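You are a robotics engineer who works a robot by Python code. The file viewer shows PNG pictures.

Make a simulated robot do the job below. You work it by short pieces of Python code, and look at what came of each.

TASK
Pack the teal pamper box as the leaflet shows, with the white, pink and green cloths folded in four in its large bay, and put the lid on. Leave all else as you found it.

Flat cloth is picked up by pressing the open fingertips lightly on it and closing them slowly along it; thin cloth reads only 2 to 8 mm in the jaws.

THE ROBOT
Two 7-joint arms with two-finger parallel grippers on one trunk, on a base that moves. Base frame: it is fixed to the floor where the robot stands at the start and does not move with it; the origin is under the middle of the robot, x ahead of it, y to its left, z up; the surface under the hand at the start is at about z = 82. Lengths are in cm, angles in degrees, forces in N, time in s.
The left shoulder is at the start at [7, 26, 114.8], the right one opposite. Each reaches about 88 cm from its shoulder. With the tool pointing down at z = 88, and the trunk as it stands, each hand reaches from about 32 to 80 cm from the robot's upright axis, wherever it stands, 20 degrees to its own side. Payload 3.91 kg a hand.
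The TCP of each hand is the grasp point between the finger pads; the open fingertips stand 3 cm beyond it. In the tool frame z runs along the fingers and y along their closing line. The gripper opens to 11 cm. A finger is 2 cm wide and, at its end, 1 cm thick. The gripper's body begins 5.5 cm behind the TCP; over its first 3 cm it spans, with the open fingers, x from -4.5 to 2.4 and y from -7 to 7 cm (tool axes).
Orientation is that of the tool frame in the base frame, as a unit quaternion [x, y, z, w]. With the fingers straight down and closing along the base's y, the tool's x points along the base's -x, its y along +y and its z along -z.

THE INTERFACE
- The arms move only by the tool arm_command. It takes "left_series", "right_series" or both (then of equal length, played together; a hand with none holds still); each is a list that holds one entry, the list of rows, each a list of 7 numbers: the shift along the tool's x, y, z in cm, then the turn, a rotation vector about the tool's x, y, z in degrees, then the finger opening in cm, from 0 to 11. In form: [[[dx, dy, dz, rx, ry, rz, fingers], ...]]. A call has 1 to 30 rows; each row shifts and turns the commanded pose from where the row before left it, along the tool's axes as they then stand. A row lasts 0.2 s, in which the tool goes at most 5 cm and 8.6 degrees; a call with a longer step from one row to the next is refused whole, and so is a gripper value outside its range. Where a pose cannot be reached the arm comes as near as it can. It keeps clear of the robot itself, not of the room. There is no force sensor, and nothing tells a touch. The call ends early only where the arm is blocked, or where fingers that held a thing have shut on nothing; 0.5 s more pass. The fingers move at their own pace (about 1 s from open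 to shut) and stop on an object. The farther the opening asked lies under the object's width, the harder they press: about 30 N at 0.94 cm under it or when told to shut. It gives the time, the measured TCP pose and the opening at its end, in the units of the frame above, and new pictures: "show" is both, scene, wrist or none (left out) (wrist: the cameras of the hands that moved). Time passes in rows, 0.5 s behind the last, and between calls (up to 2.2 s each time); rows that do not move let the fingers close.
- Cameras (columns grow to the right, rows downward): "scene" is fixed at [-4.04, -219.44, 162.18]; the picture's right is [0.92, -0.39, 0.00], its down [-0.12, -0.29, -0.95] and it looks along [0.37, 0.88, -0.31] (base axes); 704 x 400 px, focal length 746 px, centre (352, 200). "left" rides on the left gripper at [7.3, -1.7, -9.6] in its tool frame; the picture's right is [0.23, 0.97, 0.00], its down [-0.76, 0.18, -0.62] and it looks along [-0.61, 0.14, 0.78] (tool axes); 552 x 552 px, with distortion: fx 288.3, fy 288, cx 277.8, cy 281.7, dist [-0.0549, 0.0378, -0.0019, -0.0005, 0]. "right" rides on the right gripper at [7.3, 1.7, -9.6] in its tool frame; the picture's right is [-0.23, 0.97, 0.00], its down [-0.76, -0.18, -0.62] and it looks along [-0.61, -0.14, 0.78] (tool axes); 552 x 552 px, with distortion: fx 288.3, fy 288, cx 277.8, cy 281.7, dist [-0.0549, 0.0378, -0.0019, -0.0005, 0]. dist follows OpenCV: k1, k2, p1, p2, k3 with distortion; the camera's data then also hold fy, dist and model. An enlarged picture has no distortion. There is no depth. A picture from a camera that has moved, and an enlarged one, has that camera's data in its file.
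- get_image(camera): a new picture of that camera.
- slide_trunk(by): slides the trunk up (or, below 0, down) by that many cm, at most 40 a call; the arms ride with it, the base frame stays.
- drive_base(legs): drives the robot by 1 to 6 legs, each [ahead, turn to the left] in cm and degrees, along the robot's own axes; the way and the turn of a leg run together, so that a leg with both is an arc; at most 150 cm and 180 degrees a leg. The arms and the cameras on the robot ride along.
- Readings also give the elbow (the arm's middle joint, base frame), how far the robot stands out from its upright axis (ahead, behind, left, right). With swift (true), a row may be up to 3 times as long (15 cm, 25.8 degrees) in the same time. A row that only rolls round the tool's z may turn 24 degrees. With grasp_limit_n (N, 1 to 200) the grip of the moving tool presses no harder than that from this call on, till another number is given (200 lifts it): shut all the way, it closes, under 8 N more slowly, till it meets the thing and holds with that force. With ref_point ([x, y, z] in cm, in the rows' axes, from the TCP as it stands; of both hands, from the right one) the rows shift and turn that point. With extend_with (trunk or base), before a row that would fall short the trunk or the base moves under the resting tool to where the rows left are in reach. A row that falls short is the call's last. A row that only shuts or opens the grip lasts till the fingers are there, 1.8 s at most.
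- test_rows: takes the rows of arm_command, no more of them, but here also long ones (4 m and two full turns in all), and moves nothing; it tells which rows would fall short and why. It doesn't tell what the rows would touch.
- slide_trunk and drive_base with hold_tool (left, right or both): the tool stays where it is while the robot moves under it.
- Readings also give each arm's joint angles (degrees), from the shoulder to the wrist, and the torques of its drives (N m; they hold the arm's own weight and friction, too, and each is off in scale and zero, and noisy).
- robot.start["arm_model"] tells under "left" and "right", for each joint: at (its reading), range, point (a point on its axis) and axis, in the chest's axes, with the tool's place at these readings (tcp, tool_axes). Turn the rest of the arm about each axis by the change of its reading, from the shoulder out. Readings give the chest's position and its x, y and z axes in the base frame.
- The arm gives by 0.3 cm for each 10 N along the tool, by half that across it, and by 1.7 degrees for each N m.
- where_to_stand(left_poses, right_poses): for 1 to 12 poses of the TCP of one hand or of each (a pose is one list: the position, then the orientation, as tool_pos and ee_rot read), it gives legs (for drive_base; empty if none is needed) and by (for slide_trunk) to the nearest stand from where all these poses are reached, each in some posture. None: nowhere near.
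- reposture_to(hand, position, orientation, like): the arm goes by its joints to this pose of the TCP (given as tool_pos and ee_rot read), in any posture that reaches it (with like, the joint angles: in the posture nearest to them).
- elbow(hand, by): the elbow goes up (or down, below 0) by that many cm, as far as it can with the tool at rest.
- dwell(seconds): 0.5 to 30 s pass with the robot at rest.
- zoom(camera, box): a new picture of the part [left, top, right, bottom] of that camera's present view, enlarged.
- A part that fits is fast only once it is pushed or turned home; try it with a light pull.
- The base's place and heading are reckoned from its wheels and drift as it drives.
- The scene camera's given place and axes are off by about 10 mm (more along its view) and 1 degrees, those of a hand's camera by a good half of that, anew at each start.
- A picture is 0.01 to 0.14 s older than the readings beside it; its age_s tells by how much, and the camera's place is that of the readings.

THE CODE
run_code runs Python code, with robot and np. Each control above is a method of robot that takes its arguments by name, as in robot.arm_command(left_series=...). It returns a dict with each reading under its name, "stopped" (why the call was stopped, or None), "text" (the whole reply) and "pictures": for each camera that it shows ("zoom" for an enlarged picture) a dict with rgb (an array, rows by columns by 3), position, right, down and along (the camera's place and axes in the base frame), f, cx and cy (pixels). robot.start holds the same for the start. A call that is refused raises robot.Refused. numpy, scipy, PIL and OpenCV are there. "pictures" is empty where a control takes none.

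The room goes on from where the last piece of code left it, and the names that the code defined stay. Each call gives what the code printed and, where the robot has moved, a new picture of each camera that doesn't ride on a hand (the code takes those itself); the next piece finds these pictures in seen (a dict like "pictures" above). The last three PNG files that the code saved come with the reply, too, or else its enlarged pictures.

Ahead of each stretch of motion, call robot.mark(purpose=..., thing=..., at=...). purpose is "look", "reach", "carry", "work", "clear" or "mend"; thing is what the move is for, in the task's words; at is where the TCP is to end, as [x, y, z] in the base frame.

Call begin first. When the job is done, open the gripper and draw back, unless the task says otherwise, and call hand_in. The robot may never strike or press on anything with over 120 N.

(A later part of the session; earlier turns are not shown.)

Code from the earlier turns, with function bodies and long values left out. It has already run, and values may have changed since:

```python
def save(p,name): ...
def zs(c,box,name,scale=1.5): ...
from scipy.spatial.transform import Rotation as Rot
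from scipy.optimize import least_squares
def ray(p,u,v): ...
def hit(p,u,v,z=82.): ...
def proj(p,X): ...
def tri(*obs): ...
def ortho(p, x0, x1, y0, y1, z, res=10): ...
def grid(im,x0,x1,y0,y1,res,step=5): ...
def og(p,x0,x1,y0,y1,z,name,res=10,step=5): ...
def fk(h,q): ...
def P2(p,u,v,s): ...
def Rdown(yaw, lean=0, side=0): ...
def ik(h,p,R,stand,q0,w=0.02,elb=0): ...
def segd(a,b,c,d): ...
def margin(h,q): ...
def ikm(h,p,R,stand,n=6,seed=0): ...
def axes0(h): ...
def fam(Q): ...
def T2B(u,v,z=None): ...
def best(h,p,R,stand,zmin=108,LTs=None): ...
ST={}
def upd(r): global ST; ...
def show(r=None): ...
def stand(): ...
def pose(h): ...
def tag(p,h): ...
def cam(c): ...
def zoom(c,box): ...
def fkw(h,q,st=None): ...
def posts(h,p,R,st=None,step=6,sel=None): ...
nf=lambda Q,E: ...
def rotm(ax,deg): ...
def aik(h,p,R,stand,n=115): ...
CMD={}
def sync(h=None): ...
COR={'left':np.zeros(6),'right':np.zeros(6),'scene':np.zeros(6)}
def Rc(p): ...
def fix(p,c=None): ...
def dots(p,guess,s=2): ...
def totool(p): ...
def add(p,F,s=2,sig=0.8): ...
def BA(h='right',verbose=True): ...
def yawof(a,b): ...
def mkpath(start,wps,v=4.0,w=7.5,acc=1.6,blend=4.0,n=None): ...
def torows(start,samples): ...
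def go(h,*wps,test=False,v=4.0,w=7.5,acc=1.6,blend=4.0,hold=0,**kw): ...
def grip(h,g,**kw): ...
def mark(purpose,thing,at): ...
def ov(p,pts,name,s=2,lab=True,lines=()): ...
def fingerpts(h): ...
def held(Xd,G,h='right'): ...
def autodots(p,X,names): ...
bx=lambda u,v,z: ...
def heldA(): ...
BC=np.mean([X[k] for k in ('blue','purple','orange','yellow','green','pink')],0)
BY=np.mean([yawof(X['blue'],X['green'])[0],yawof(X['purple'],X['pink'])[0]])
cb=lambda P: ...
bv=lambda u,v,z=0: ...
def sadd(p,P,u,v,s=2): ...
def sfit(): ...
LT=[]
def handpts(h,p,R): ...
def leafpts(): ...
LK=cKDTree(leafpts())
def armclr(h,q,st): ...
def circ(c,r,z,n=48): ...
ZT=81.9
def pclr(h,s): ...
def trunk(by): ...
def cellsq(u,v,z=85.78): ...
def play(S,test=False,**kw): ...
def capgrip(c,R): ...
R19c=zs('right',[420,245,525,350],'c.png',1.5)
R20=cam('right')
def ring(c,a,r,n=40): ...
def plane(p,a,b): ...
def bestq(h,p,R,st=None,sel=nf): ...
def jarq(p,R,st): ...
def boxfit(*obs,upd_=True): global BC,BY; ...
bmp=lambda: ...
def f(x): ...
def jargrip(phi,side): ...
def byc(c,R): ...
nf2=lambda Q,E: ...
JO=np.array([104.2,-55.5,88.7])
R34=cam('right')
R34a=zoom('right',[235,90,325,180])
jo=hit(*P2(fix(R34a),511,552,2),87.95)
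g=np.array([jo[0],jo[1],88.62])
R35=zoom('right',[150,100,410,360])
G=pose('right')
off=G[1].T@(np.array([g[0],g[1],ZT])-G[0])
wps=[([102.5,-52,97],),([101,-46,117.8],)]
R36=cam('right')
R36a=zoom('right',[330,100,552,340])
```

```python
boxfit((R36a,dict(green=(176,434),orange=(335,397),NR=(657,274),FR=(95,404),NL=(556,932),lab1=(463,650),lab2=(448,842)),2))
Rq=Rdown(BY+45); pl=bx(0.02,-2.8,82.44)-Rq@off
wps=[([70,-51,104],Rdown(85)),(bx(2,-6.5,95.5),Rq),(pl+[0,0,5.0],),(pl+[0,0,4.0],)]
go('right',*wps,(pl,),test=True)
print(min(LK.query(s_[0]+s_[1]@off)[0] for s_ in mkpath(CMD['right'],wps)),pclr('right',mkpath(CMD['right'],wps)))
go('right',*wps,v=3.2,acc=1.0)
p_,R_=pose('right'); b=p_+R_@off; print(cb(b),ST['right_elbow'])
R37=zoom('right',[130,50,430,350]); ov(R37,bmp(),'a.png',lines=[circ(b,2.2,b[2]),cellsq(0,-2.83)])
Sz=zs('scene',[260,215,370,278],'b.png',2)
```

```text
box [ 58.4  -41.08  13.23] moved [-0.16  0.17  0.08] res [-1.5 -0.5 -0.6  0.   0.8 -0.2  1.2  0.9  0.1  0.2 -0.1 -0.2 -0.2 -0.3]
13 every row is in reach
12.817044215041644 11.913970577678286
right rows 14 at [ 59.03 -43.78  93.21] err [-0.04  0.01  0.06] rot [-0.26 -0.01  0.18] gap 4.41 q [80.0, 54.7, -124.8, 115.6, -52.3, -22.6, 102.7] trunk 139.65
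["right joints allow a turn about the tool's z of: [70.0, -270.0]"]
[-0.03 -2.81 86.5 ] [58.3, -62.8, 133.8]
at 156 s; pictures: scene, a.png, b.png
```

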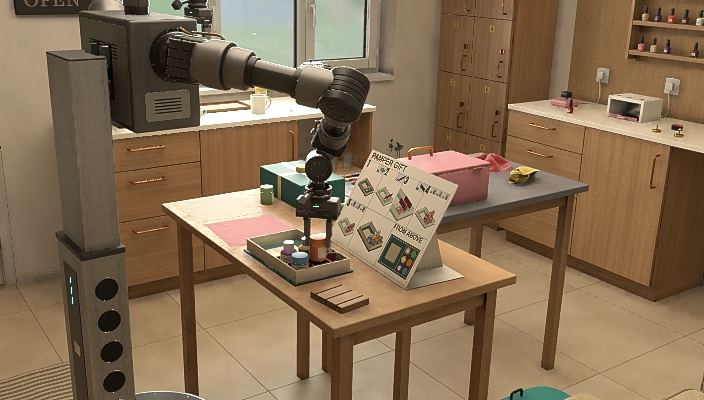

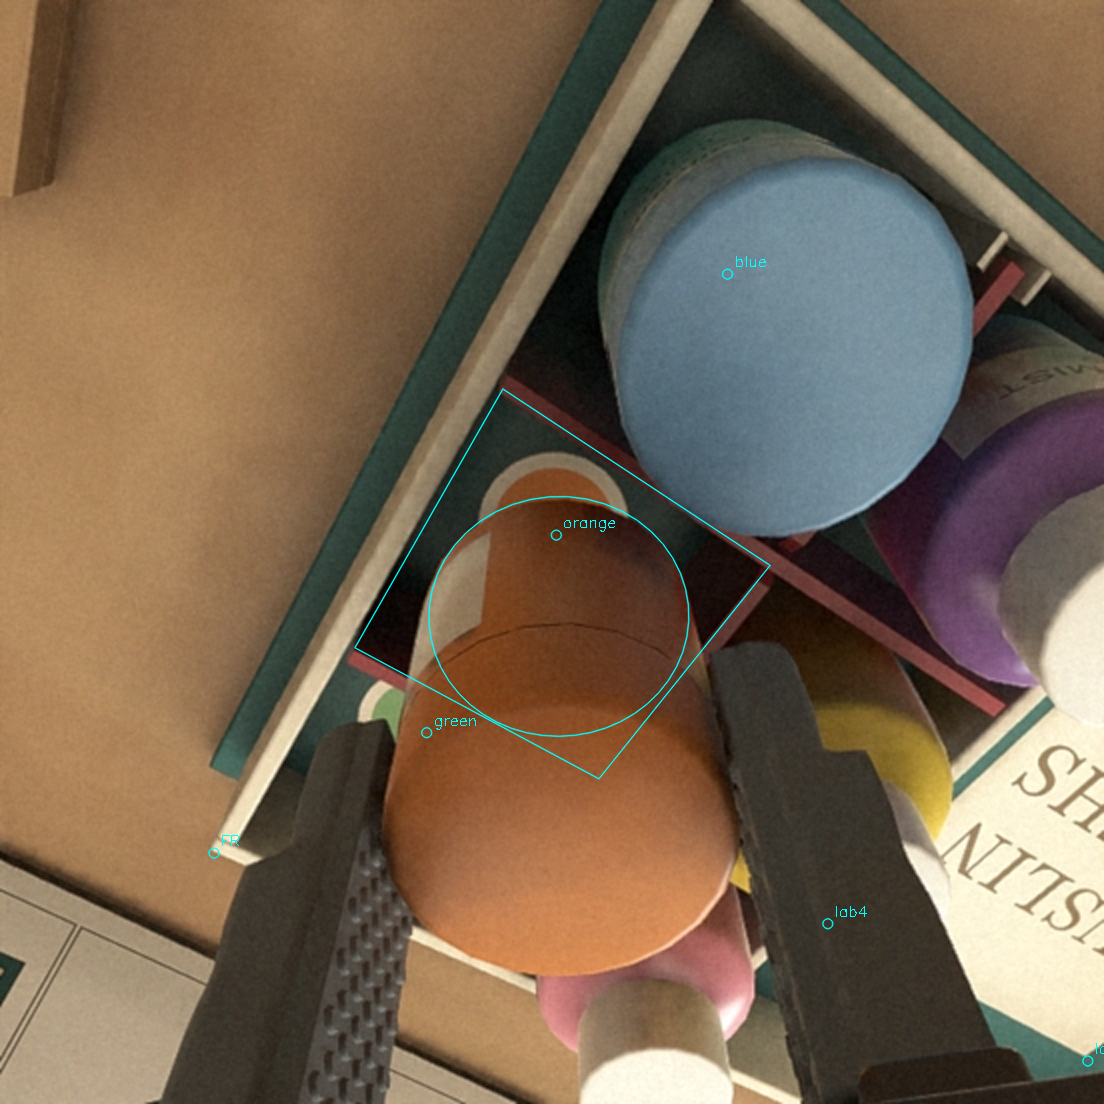

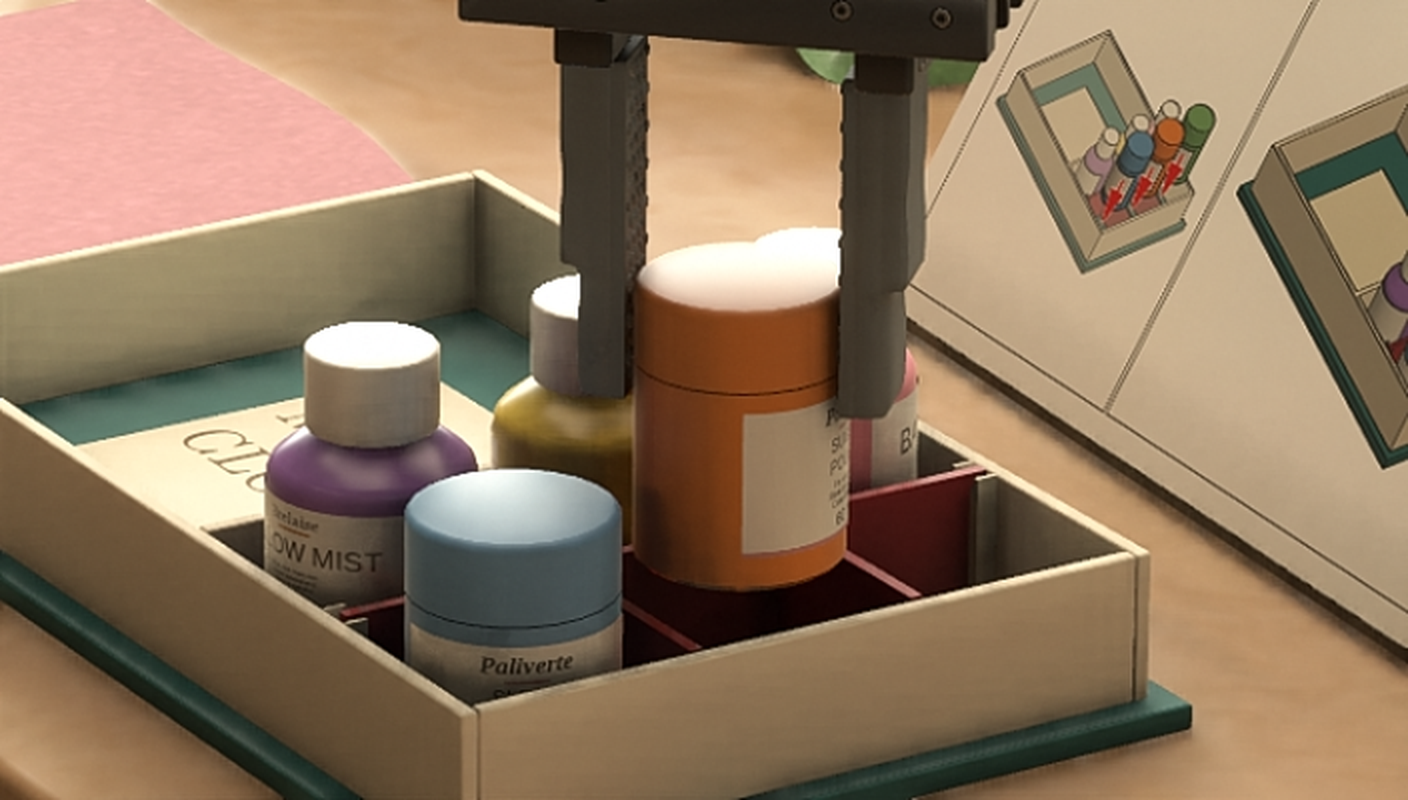

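```python
sync('right'); p=CMD['right'][0]+bv(0.04,0.02); p[2]=pl[2]-0.02
go('right',(p,Rq),v=1.6)
mark('clear','orange jar',p+[0,0,8])
grip('right',5.2); sync('right')
Cxy=bx(-40.5,49,0)[:2]; stC=(Cxy[0],Cxy[1],BY,139.7); print(stC,cb(np.r_[stand()[:2],0]))
jg=hit(*P2(fix(R19c),490,624,1.5),87.95); jg2=hit(fix(R20),473,316,87.95); print('green jar',jg,jg2,tri(P2(fix(R19c),490,624,1.5),(fix(R20),473,316)))
jg=np.array([63.5,19,87.95])
for lean in (10,20,28):
    for yaw in (45,65):
        R=Rdown(BY+yaw,lean); print(lean,yaw,bestq('right',np.array([jg[0],jg[1],86.2])-2.5*R[:,2],R,stC,nf2))
    R=Rdown(BY+135,lean); print('  place',bestq('right',bx(5.5,-2.8,86.7)-2.5*R[:,2],R,stC,nf2))
    R=Rdown(BY+45,lean); print('  place45',bestq('right',bx(5.5,-2.8,86.7)-2.5*R[:,2],R,stC,nf2))
```

```text
right rows 4 at [ 59.04 -43.76  89.17] err [-0.02 -0.01  0.04] rot [ 0.17 -0.3  -0.23] gap 4.41 q [71.9, 53.6, -121.2, 109.3, -48.1, -24.1, 97.5] trunk 139.74
["right joints allow a turn about the tool's z of: [80.0, -270.0]"]
right rows 1 at [ 59.06 -43.76  89.05] err [-0.   -0.01 -0.08] rot [ 0.21 -0.14 -0.34] gap 5.21 q [71.8, 53.5, -121.2, 109.0, -48.0, -24.0, 97.4] trunk 139.73
["right joints allow a turn about the tool's z of: [80.0, -270.0]"]
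(np.float64(7.762266841370355), np.float64(-2.6564304726705004), np.float64(13.232875470150944), 139.7) [-38.    32.73  -0.  ]
green jar [62.59 19.84 87.95] [62.72 18.75 87.95] (array([61.62,  8.64, 91.22]), [0.04, 0.04])
10 45 (4, array([ 48., -18., -34.,  28., -34., -62.,  25.]), array([ 45.,  -7., 118.]))
10 65 (3, array([ 49., -19., -28.,  24., -32., -62.,  -2.]), array([ 45.,  -6., 119.]))
  place (30, array([  72.,   52., -116.,   64.,  -54.,   15.,  -29.]), array([ 50., -48., 130.]))
  place45 (40, array([  63.,   63., -102.,   79.,  -43.,    0.,   60.]), array([ 45., -54., 130.]))
20 45 (14, array([ 53.,  -9., -69.,  40., -49., -36.,  65.]), array([ 48., -11., 119.]))
20 65 (11, array([ 54., -11., -59.,  31., -52., -32.,  36.]), array([ 48., -10., 119.]))
  place (24, array([  70.,   43., -121.,   43.,  -60.,   35.,  -39.]), array([ 52., -43., 128.]))
  place45 (48, array([ 52.,  68., -91.,  79., -35.,   5.,  54.]), array([ 42., -56., 129.]))
28 45 (20, array([ 53.,  -2., -81.,  53., -40., -31.,  74.]), array([ 49., -15., 118.]))
28 65 (19, array([ 58.,  -3., -87.,  45., -43., -13.,  59.]), array([ 51., -14., 120.]))
  place (3, array([  66.,   32., -144.,   23.,  -51.,   67.,  -36.]), array([ 53., -38., 124.]))
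  place45 (55, array([ 43.,  69., -84.,  78., -28.,  11.,  51.]), array([ 39., -57., 128.]))
at 158 s; pictures: scene
```

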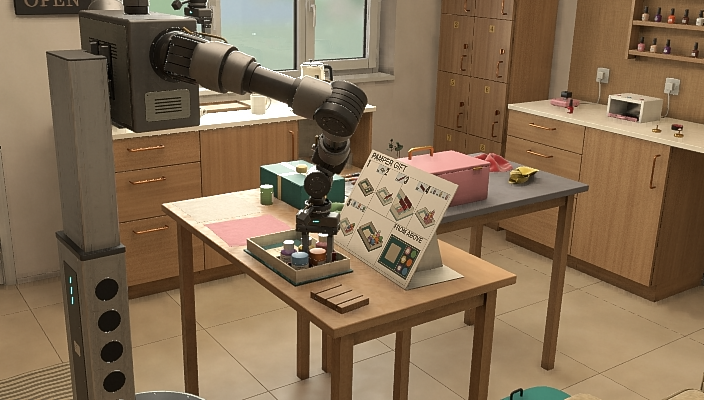

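```python
mark('reach','green jar',[62.5,18.5,88.6])
p=CMD['right'][0]; s1=stand()
def rb(x,y,z,st=None):
    st=st or stand(); return np.array([st[0],st[1],0])+Rot.from_euler('z',st[2],degrees=True).apply([x,y,z])
wps=[(p+[0,0,8],),(rb(48,-8,106),Rdown(s1[2]+45,18),6.3)]
go('right',*wps,test=True); go('right',*wps)
Sz=zs('scene',[260,215,370,278],'b.png',2)
od=ST['robot x, y, heading']; d=Cxy-np.array(od[:2]); a=np.degrees(np.arctan2(d[1],d[0]))
r=upd(robot.drive_base(legs=[[0,float(a-s1[2])],[float(np.linalg.norm(d)),0],[0,float(BY-a)]])); sync(); show()
R38=cam('right'); save(R38,'a.png'); L38=cam('left'); save(L38,'c.png')
```

```text
13 every row is in reach
right rows 13 at [ 62.21 -12.32 106.11] err [-0.05  0.02  0.11] rot [-0.05  0.2   0.05] gap 6.21 q [89.0, 20.3, -106.3, 113.4, -62.0, -20.2, 134.2] trunk 139.6
["right joints allow a turn about the tool's z of: [40.0, -310.0]"]
t 171.0; stopped None; left_tool_pos [37.49, 49.82, 136.47]; left_finger_gap 11.0; left_joint angles [-18.4, 138.1, 24.1, 112.2, -67.6, 40.1, 138.8]; right_tool_pos [55.91, 2.13, 106.15]; right_finger_gap 6.21; right_joint angles [88.9, 20.4, -106.2, 113.4, -62.1, -20.2, 134.1]; right_elbow [59.1, -26.5, 138.0]; robot x, y, heading [7.63, -2.84, 15.3]; chest position [7.55, -2.74, 139.6];
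at 171 s; pictures: scene, b.png, a.png, c.png
```

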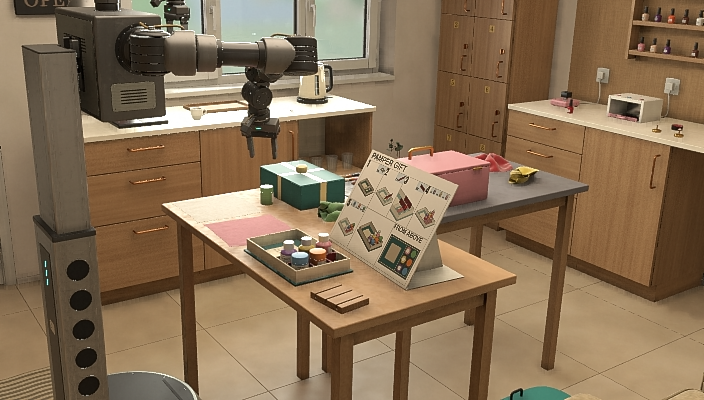

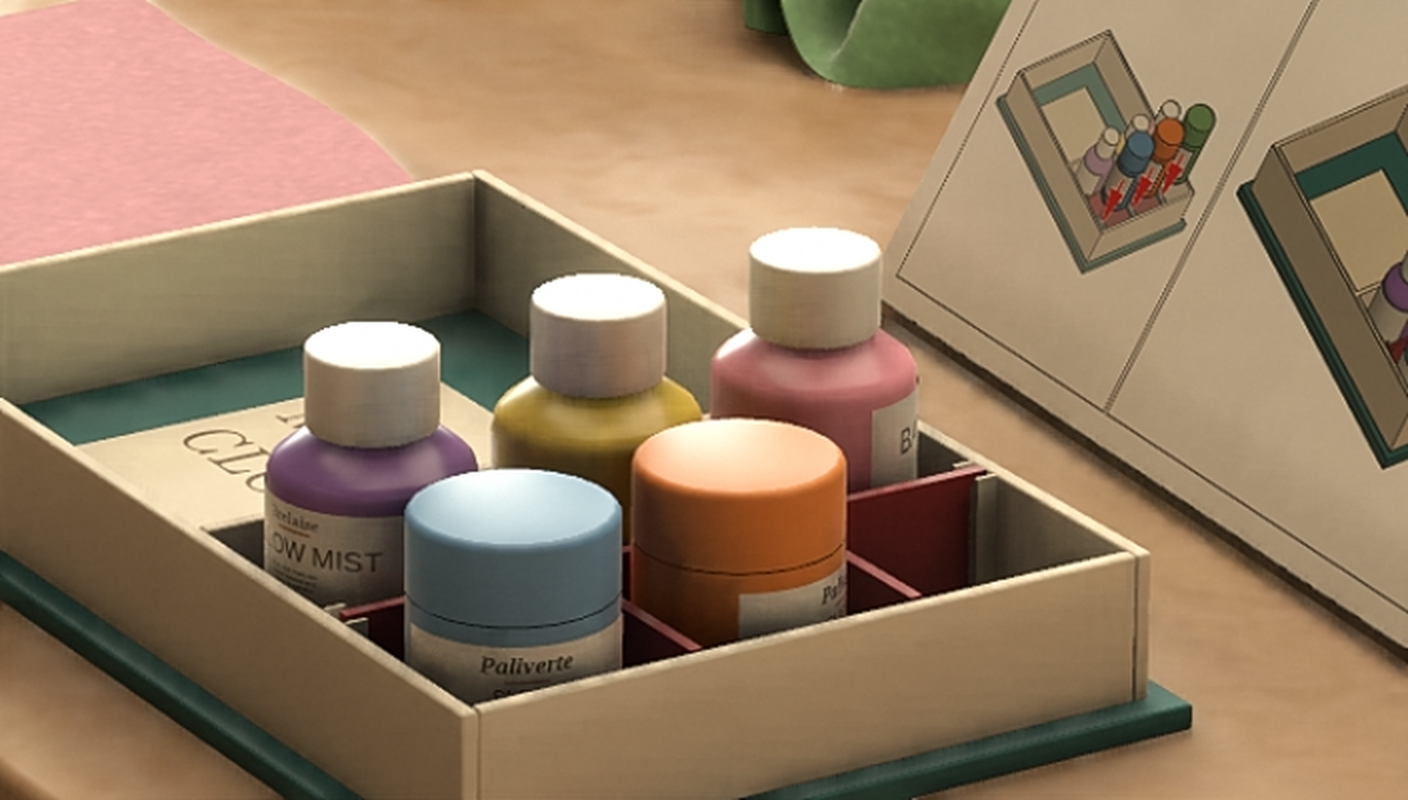

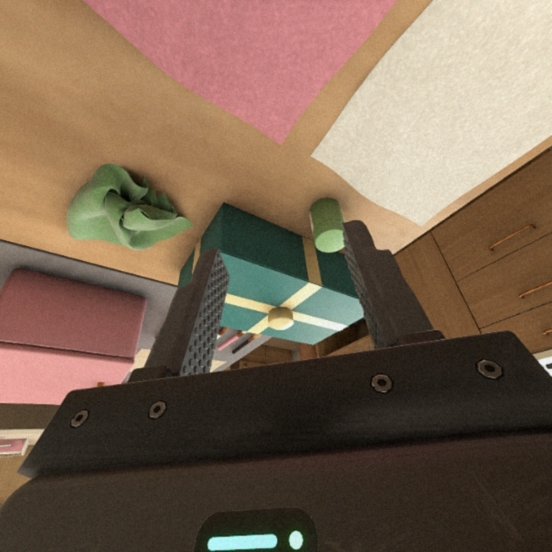

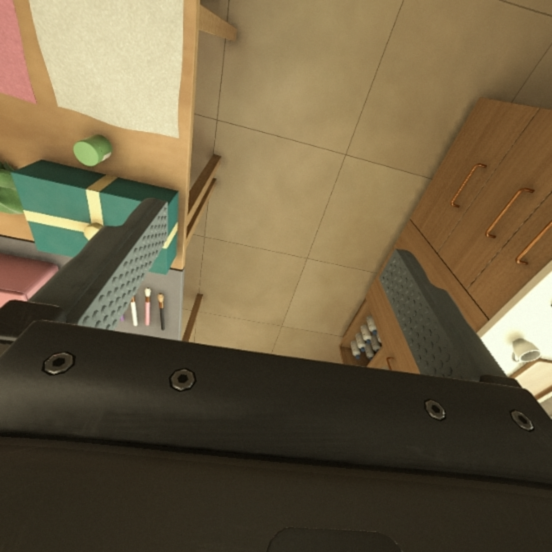

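```python
R38a=zs('right',[200,120,440,360],'a.png',2)
L38a=zs('left',[0,60,230,290],'b.png',2)
L38f=zs('left',[130,150,440,340],'c.png',2)
```

```text
at 171 s; pictures: a.png, b.png, c.png
```

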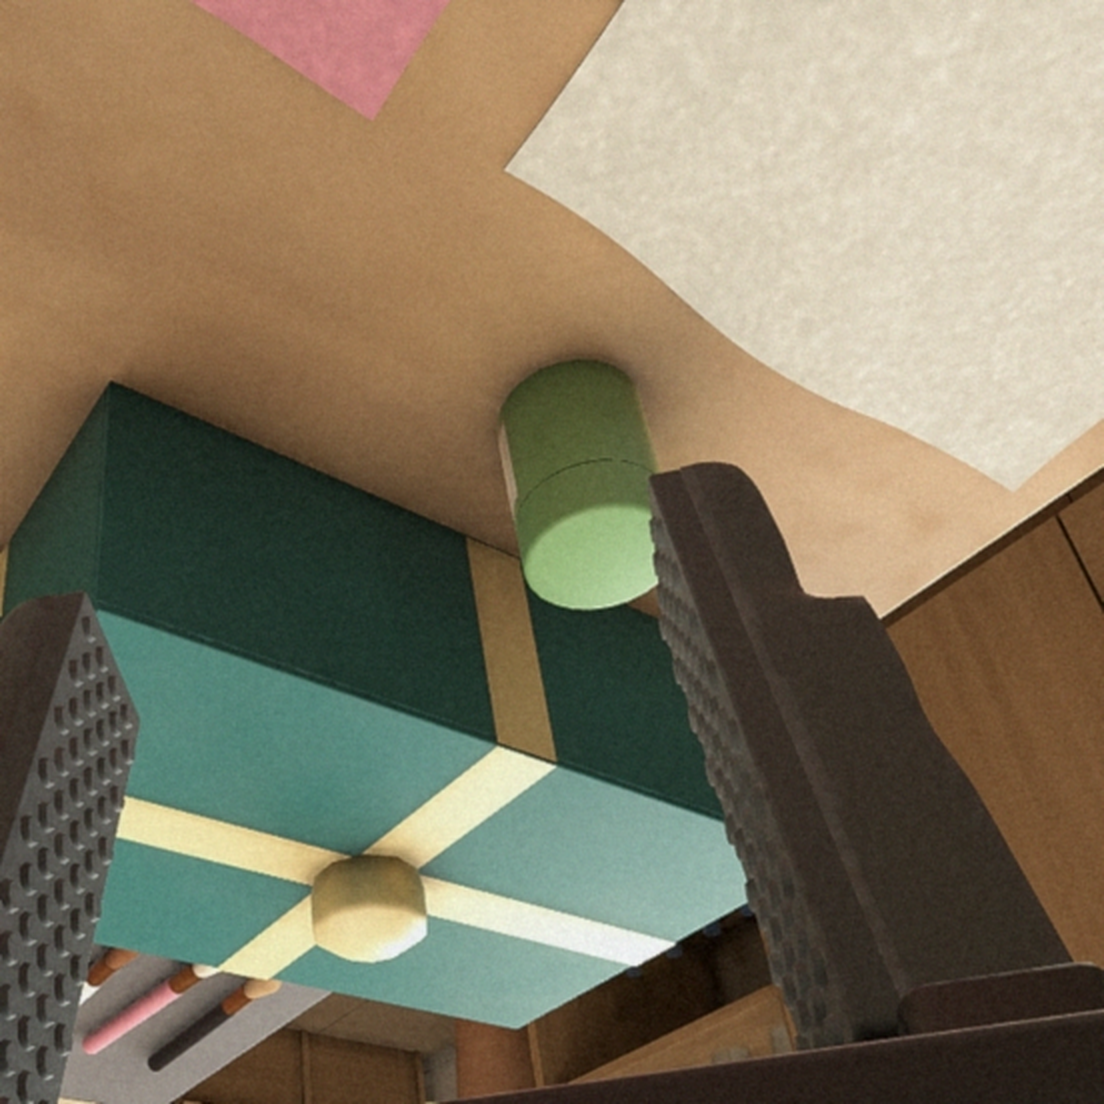

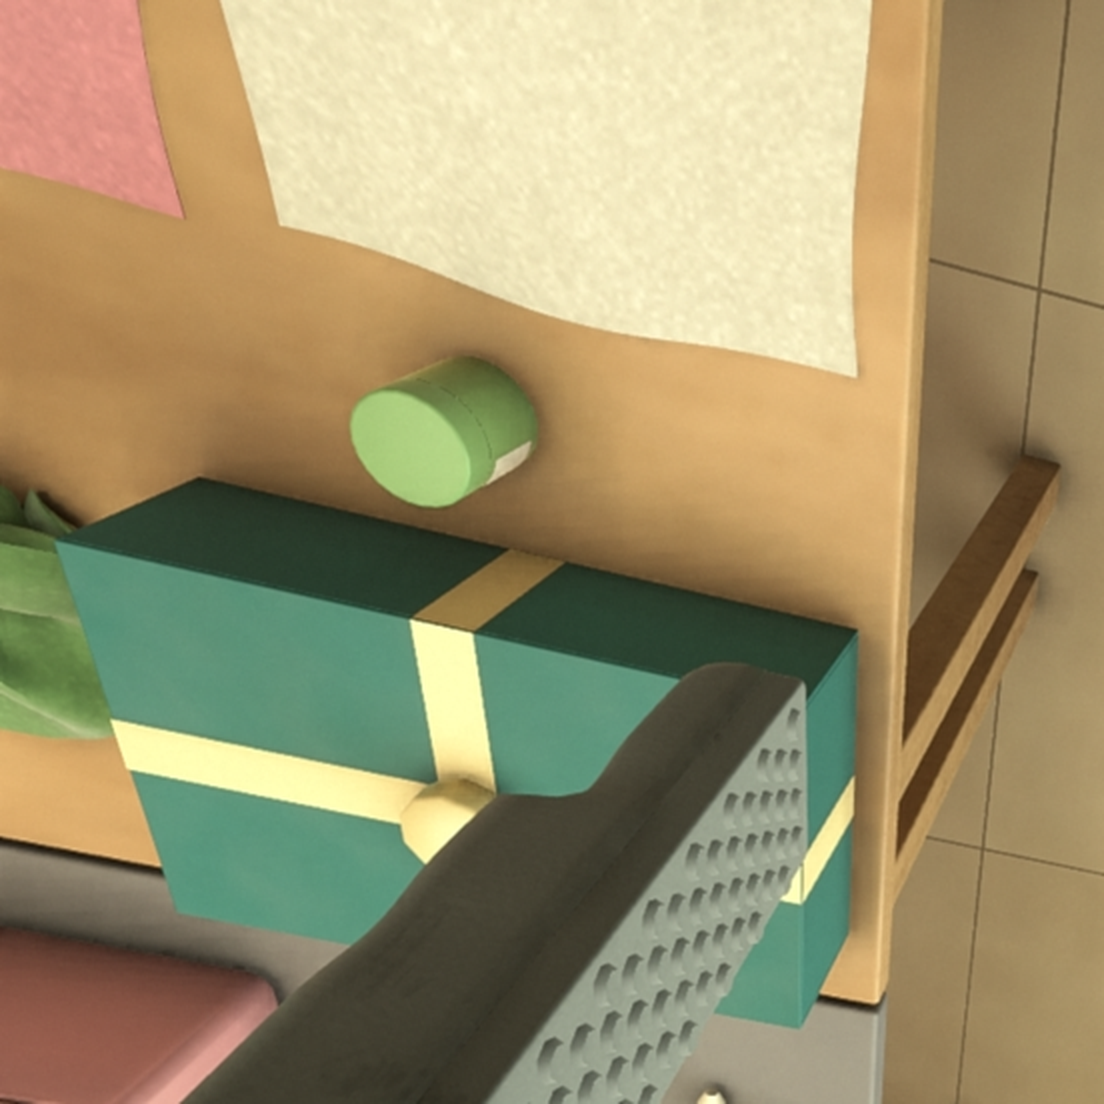

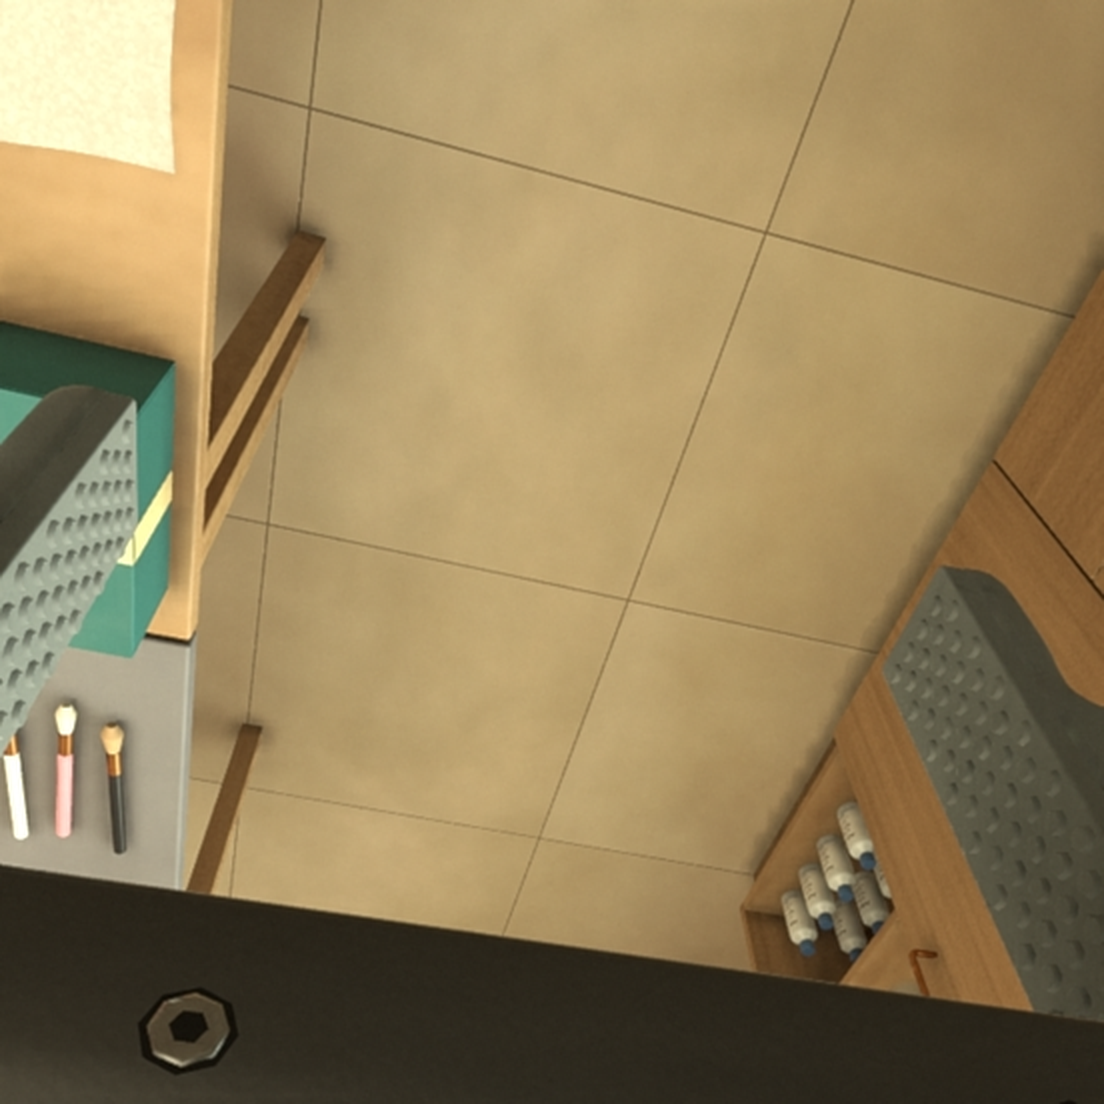

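```python
FR_=dict(pFL=(373,121),wFR=(504,170),wFL=(1017,491),lNRb=(111,381),ribR=(497,745),ribL=(556,765),ribRb=(467,539),jar=(595,555),lFLt=(516,1028))
FL_=dict(pFL=(185,219),wFR=(279,225),wFL=(857,377),lNRb=(200,478),ribR=(410,620),ribL=(474,632),ribRb=(510,549),jar=(411,447),lFLt=(801,1027))
TL=[(totool(L38f),(sx*0.95,y,3.0),(u+.5)/2-.5,(v+.5)/2-.5) for (u,v),sx,y in (((136,401),1,-5.53),((137,523),-1,-5.53),((944,567),1,5.53),((883,673),-1,5.53))]
nm=list(FR_); qr=fix(R38a); ZP=dict(pFL=82.05,wFR=82.05,wFL=82.05,lNRb=81.9,ribRb=81.9,jar=87.95)
def f(x):
    c=x[:6]; P=x[6:].reshape(-1,3); ql=fix(L38a,c); r=[]
    for k,p in zip(nm,P):
        r.extend((proj(qr,p)[0]-P2(None,*FR_[k],2)[1:])/1.0); r.extend((proj(ql,p)[0]-P2(None,*FL_[k],2)[1:])/1.0)
        if k in ZP: r.append((p[2]-ZP[k])/0.15)
    for p,Pt,u,v in TL: r.extend((proj(fix(p,c),Pt)[0]-(u,v))/1.5)
    return np.r_[r,c/0.55]
X0=np.array([tri(P2(qr,*FR_[k],2),P2(L38a,*FL_[k],2))[0] for k in nm])
s=least_squares(f,np.r_[np.zeros(6),X0.ravel()]); COR['left']=s.x[:6]; print(COR['left'],np.sqrt(np.diag(np.linalg.inv(s.jac.T@s.jac)))[:6],np.sqrt(np.mean(s.fun**2)))
W=dict(zip(nm,s.x[6:].reshape(-1,3)))
for k in W: print(k,W[k],cb(W[k]))
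jg=W['jar']; st=(*stand()[:3],134)
for lean in (16,20):
    R=Rdown(60,lean); gg=np.array([jg[0],jg[1],86.4])-2.5*R[:,2]; print(lean,gg,bestq('right',gg,R,st,nf2))
    R=Rdown(BY+135,lean); print('  place',bestq('right',bx(5.5,-2.8,86.9)-2.5*R[:,2],R,st,nf2))
```

```text
[-0.16 -0.18  0.42 -0.24 -0.35 -0.04] [0.03 0.04 0.05 0.1  0.09 0.11] 0.47902660038957184
pFL [59.68  8.95 82.01] [12.7  48.41 82.01]
wFR [58.12 12.31 82.02] [11.95 52.04 82.02]
wFL [52.59 34.45 82.08] [11.63 74.86 82.08]
lNRb [70.63  9.56 81.91] [23.5  46.5  81.91]
ribR [67.34 22.36 90.76] [23.22 59.71 90.76]
ribL [66.74 24.72 90.72] [23.18 62.14 90.72]
ribRb [67.3  22.39 82.11] [23.19 59.75 82.11]
jar [61.77 20.38 87.82] [17.35 59.06 87.82]
lFLt [80.95 41.95 90.6 ] [40.96 75.67 90.6 ]
16 [61.43 19.78 88.8 ] (14, array([ 64.,  -8., -80.,  48., -63., -29.,  88.]), array([ 51.,  -9., 118.]))
  place (23, array([  80.,   56., -120.,   66.,  -61.,   23.,  -30.]), array([ 51., -49., 129.]))
20 [61.34 19.63 88.75] (18, array([ 63.,  -5., -82.,  56., -59., -30.,  90.]), array([ 52., -11., 117.]))
  place (22, array([  80.,   52., -124.,   60.,  -61.,   31.,  -33.]), array([ 52., -47., 128.]))
at 171 s; pictures: none, as the robot has not moved
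```

```python
Rj=Rdown(62,18); gg=np.array([jg[0],jg[1],86.35])-2.5*Rj[:,2]
mark('reach','green jar',gg)
go('right',(gg+[-0.5,-1,12],Rj,6.2),test=True); go('right',(gg+[-0.5,-1,12],Rj,6.2)); trunk(-6)
R39=zoom('right',[170,70,410,310]); ov(R39,fingerpts('right'),'a.png',lines=[circ(jg,2.22,87.95),circ(jg,2.2,ZT)])
R39b=cam('right'); save(R39b,'b.png')
go('right',(gg,Rj,6.0),test=True)
```

```text
7 every row is in reach
right rows 7 at [ 60.89  18.7  100.74] err [-0.02  0.01  0.01] rot [-0.11  0.08 -0.09] gap 6.21 q [82.2, -4.5, -107.2, 69.2, -55.8, -9.8, 116.4] trunk 139.61
["right joints allow a turn about the tool's z of: [110.0, -310.0]"]
trunk [7.57, -2.84, 133.62] None [60.96, 18.67, 94.83] [37.48, 49.69, 130.53]
4 every row is in reach
at 174 s; pictures: scene, a.png, b.png
```

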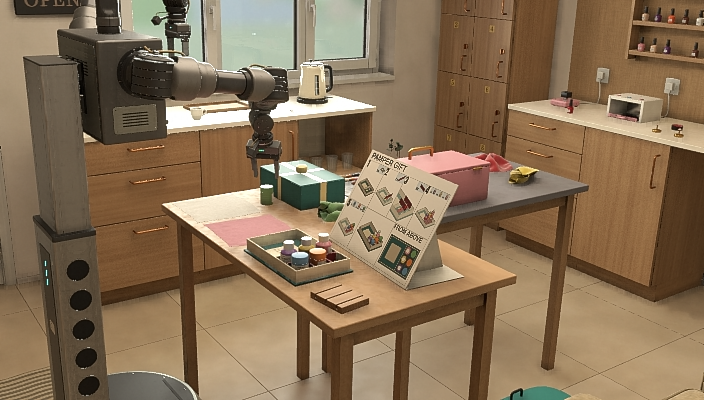

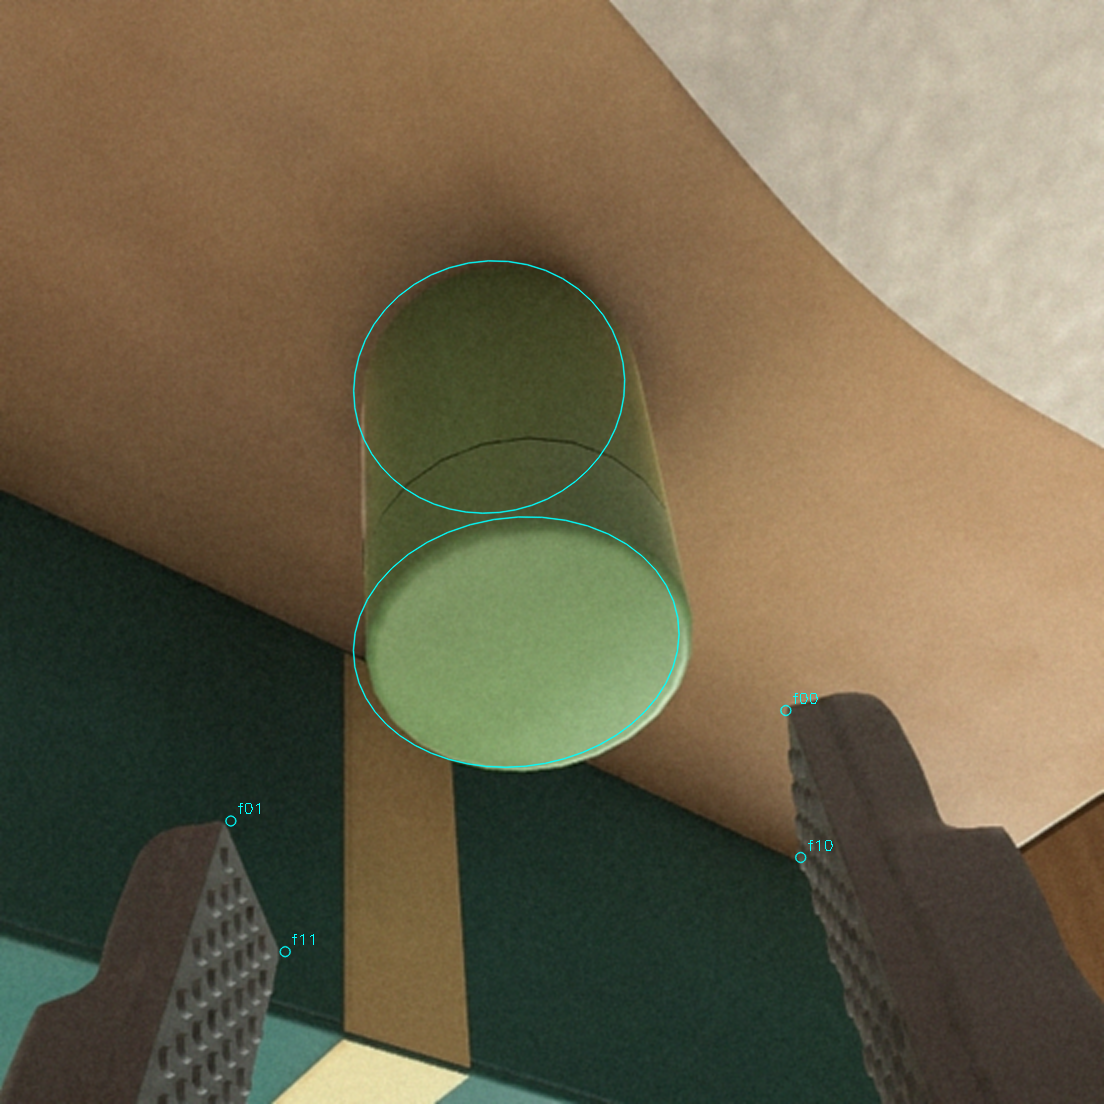

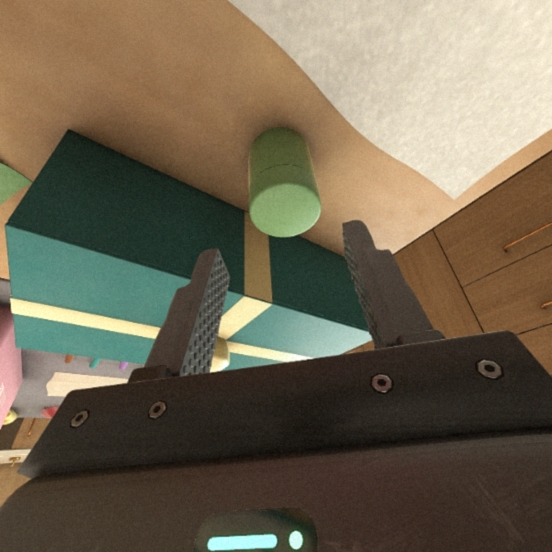

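```python
jg=hit(*P2(fix(R39),528,645,2),87.95); print(jg); gg=np.array([jg[0],jg[1],86.35])-2.5*Rj[:,2]
go('right',(gg,Rj,5.8),v=2.5)
mark('work','green jar',gg)
grip('right',0); G=pose('right'); sync('right')
off=G[1].T@(np.array([jg[0],jg[1],ZT])-G[0]); off[1]=0; print(off)
BC=BC+[-0.7,1.2,0]
Rq=Rdown(BY+135,18)
def byb(b,R): return (np.array(b)-R@off,R)
wps=[byb(np.array([jg[0]-0.7,jg[1]-1,85.5]),Rj),byb(bx(14,28,88),Rdown(95,18)),byb(bx(11,8,91.5),Rdown(125,18)),byb(bx(9,-2.8,91.2),Rq)]
print(pclr('right',mkpath(CMD['right'],wps))); go('right',*wps,test=True)
mark('carry','green jar',bx(5.5,-2.8,89.2))
go('right',*wps,v=3.6,acc=1.1)
R40=cam('right'); print(ov(R40,bmp(),'a.png'))
```

```text
[61.55 20.36 87.95]
right rows 4 at [61.12 19.67 88.62] err [-0.07 -0.   -0.11] rot [ 0.   -0.11 -0.11] gap 5.92 q [75.5, -8.2, -110.4, 57.9, -50.2, -9.2, 109.8] trunk 133.62
["right joints allow a turn about the tool's z of: [140.0, -310.0]"]
right rows 1 at [61.13 19.75 88.69] err [-0.06  0.08 -0.04] rot [0.04 0.02 0.07] gap 4.39 q [76.2, -8.5, -111.9, 58.2, -49.4, -8.2, 110.8] trunk 133.57
["right joints allow a turn about the tool's z of: [140.0, -310.0]"]
[1.4  0.   6.68]
6.816713657085305
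19 every row is in reach
right rows 22 at [ 67.85 -41.02  97.9 ] err [ 0.12 -0.09 -0.09] rot [0.17 0.02 0.13] gap 4.38 q [95.1, 53.2, -127.8, 67.2, -68.5, 31.4, -29.6] trunk 133.66
["right joints allow a turn about the tool's z of: [210.0, -150.0]"]
{'blue': (787.5, 398.5), 'orange': (710.4, 350.7), 'green': (615.5, 292.6), 'NR': (902.7, 426.8), 'FR': (612.3, 227.6), 'FL': (349.8, 614.0), 'NL': (567.1, 660.6), 'lab1': (634.5, 521.8), 'lab4': (493.1, 468.8), 'lab3': (422.9, 560.7), 'lab2': (549.5, 595.1)}
at 182 s; pictures: scene, a.png
```

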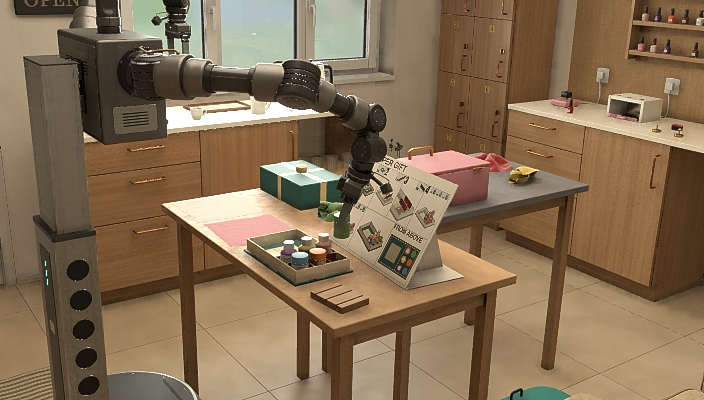

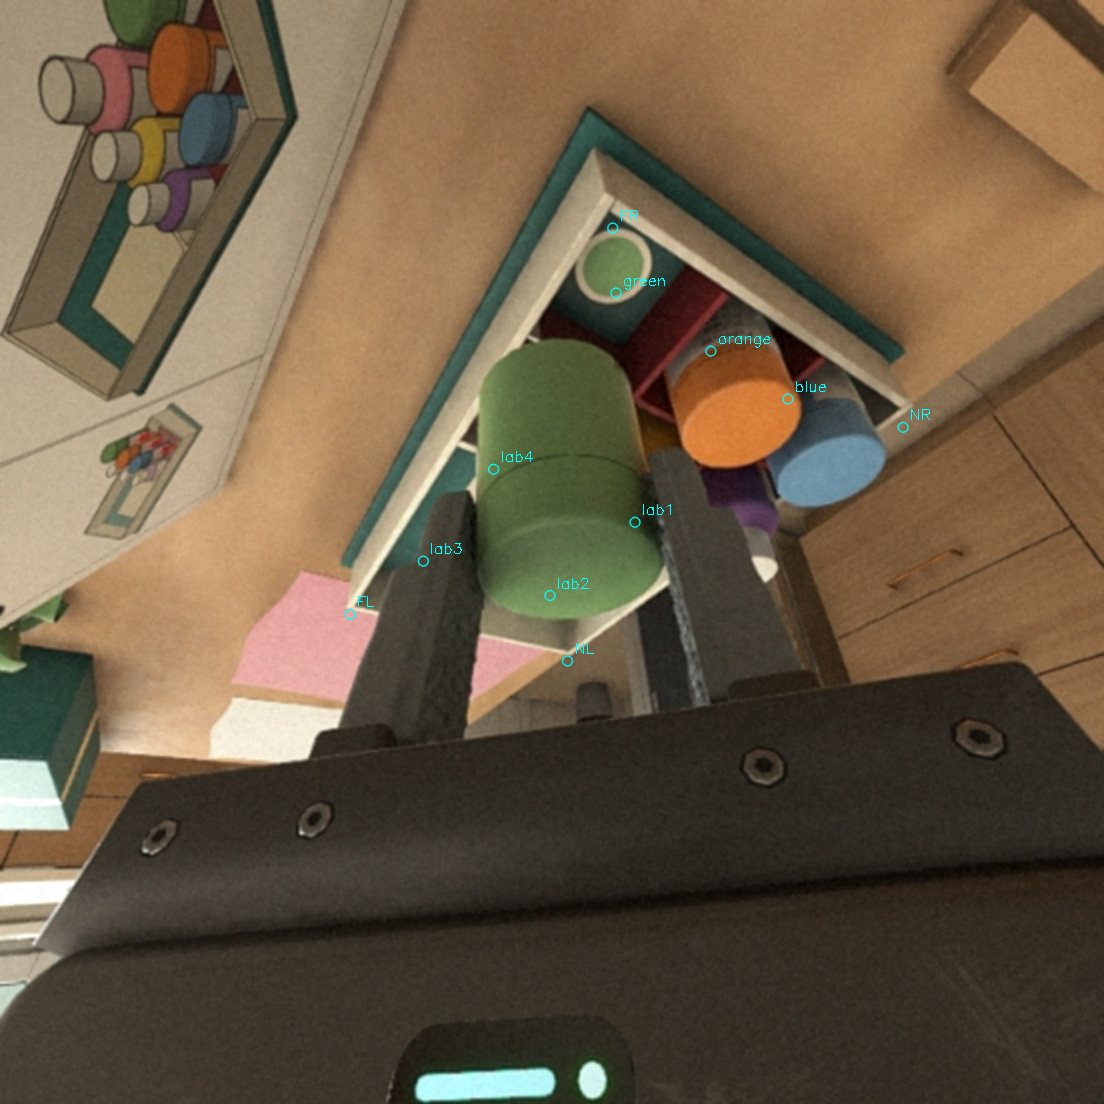

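```python
boxfit((R40,dict(green=(613,266),FR=(607,193),NR=(910,404),FL=(348,606),NL=(570,653)),2))
Rq=Rdown(BY+135,18); pl=bx(5.52,-2.8,82.44)-Rq@off
sync('right')
wps=[(pl+bv(0.6,-0.4,6),Rq),(pl+[0,0,4.0],)]
print(pclr('right',mkpath(CMD['right'],wps+[(pl,)]))); go('right',*wps,(pl,),test=True)
go('right',*wps,v=2.5,acc=1.0,blend=1.5)
p_,R_=pose('right'); b=p_+R_@off; print(cb(b),ST['right_elbow'])
R41=zoom('right',[130,30,430,330]); ov(R41,bmp(),'a.png',lines=[circ(b,2.2,b[2]),cellsq(5.5,-2.83)])
Sz=zs('scene',[260,215,370,278],'b.png',2)
```

```text
box [ 58.6  -40.55  14.01] moved [ 0.9  -0.67  0.78] res [-0.6  1.4 -0.9 -1.2  3.5  1.7 -1.3  1.4 -0.5  1.8]
5.4176296733601506
5 every row is in reach
right rows 5 at [ 65.28 -42.28  93.21] err [ 0.02  0.03 -0.02] rot [-0.    0.04 -0.26] gap 4.38 q [87.2, 56.5, -122.6, 69.0, -65.5, 26.2, -30.3] trunk 133.66
["right joints allow a turn about the tool's z of: [210.0, -150.0]"]
[ 5.54 -2.77 86.42] [51.3, -49.0, 130.9]
at 183 s; pictures: scene, a.png, b.png
```

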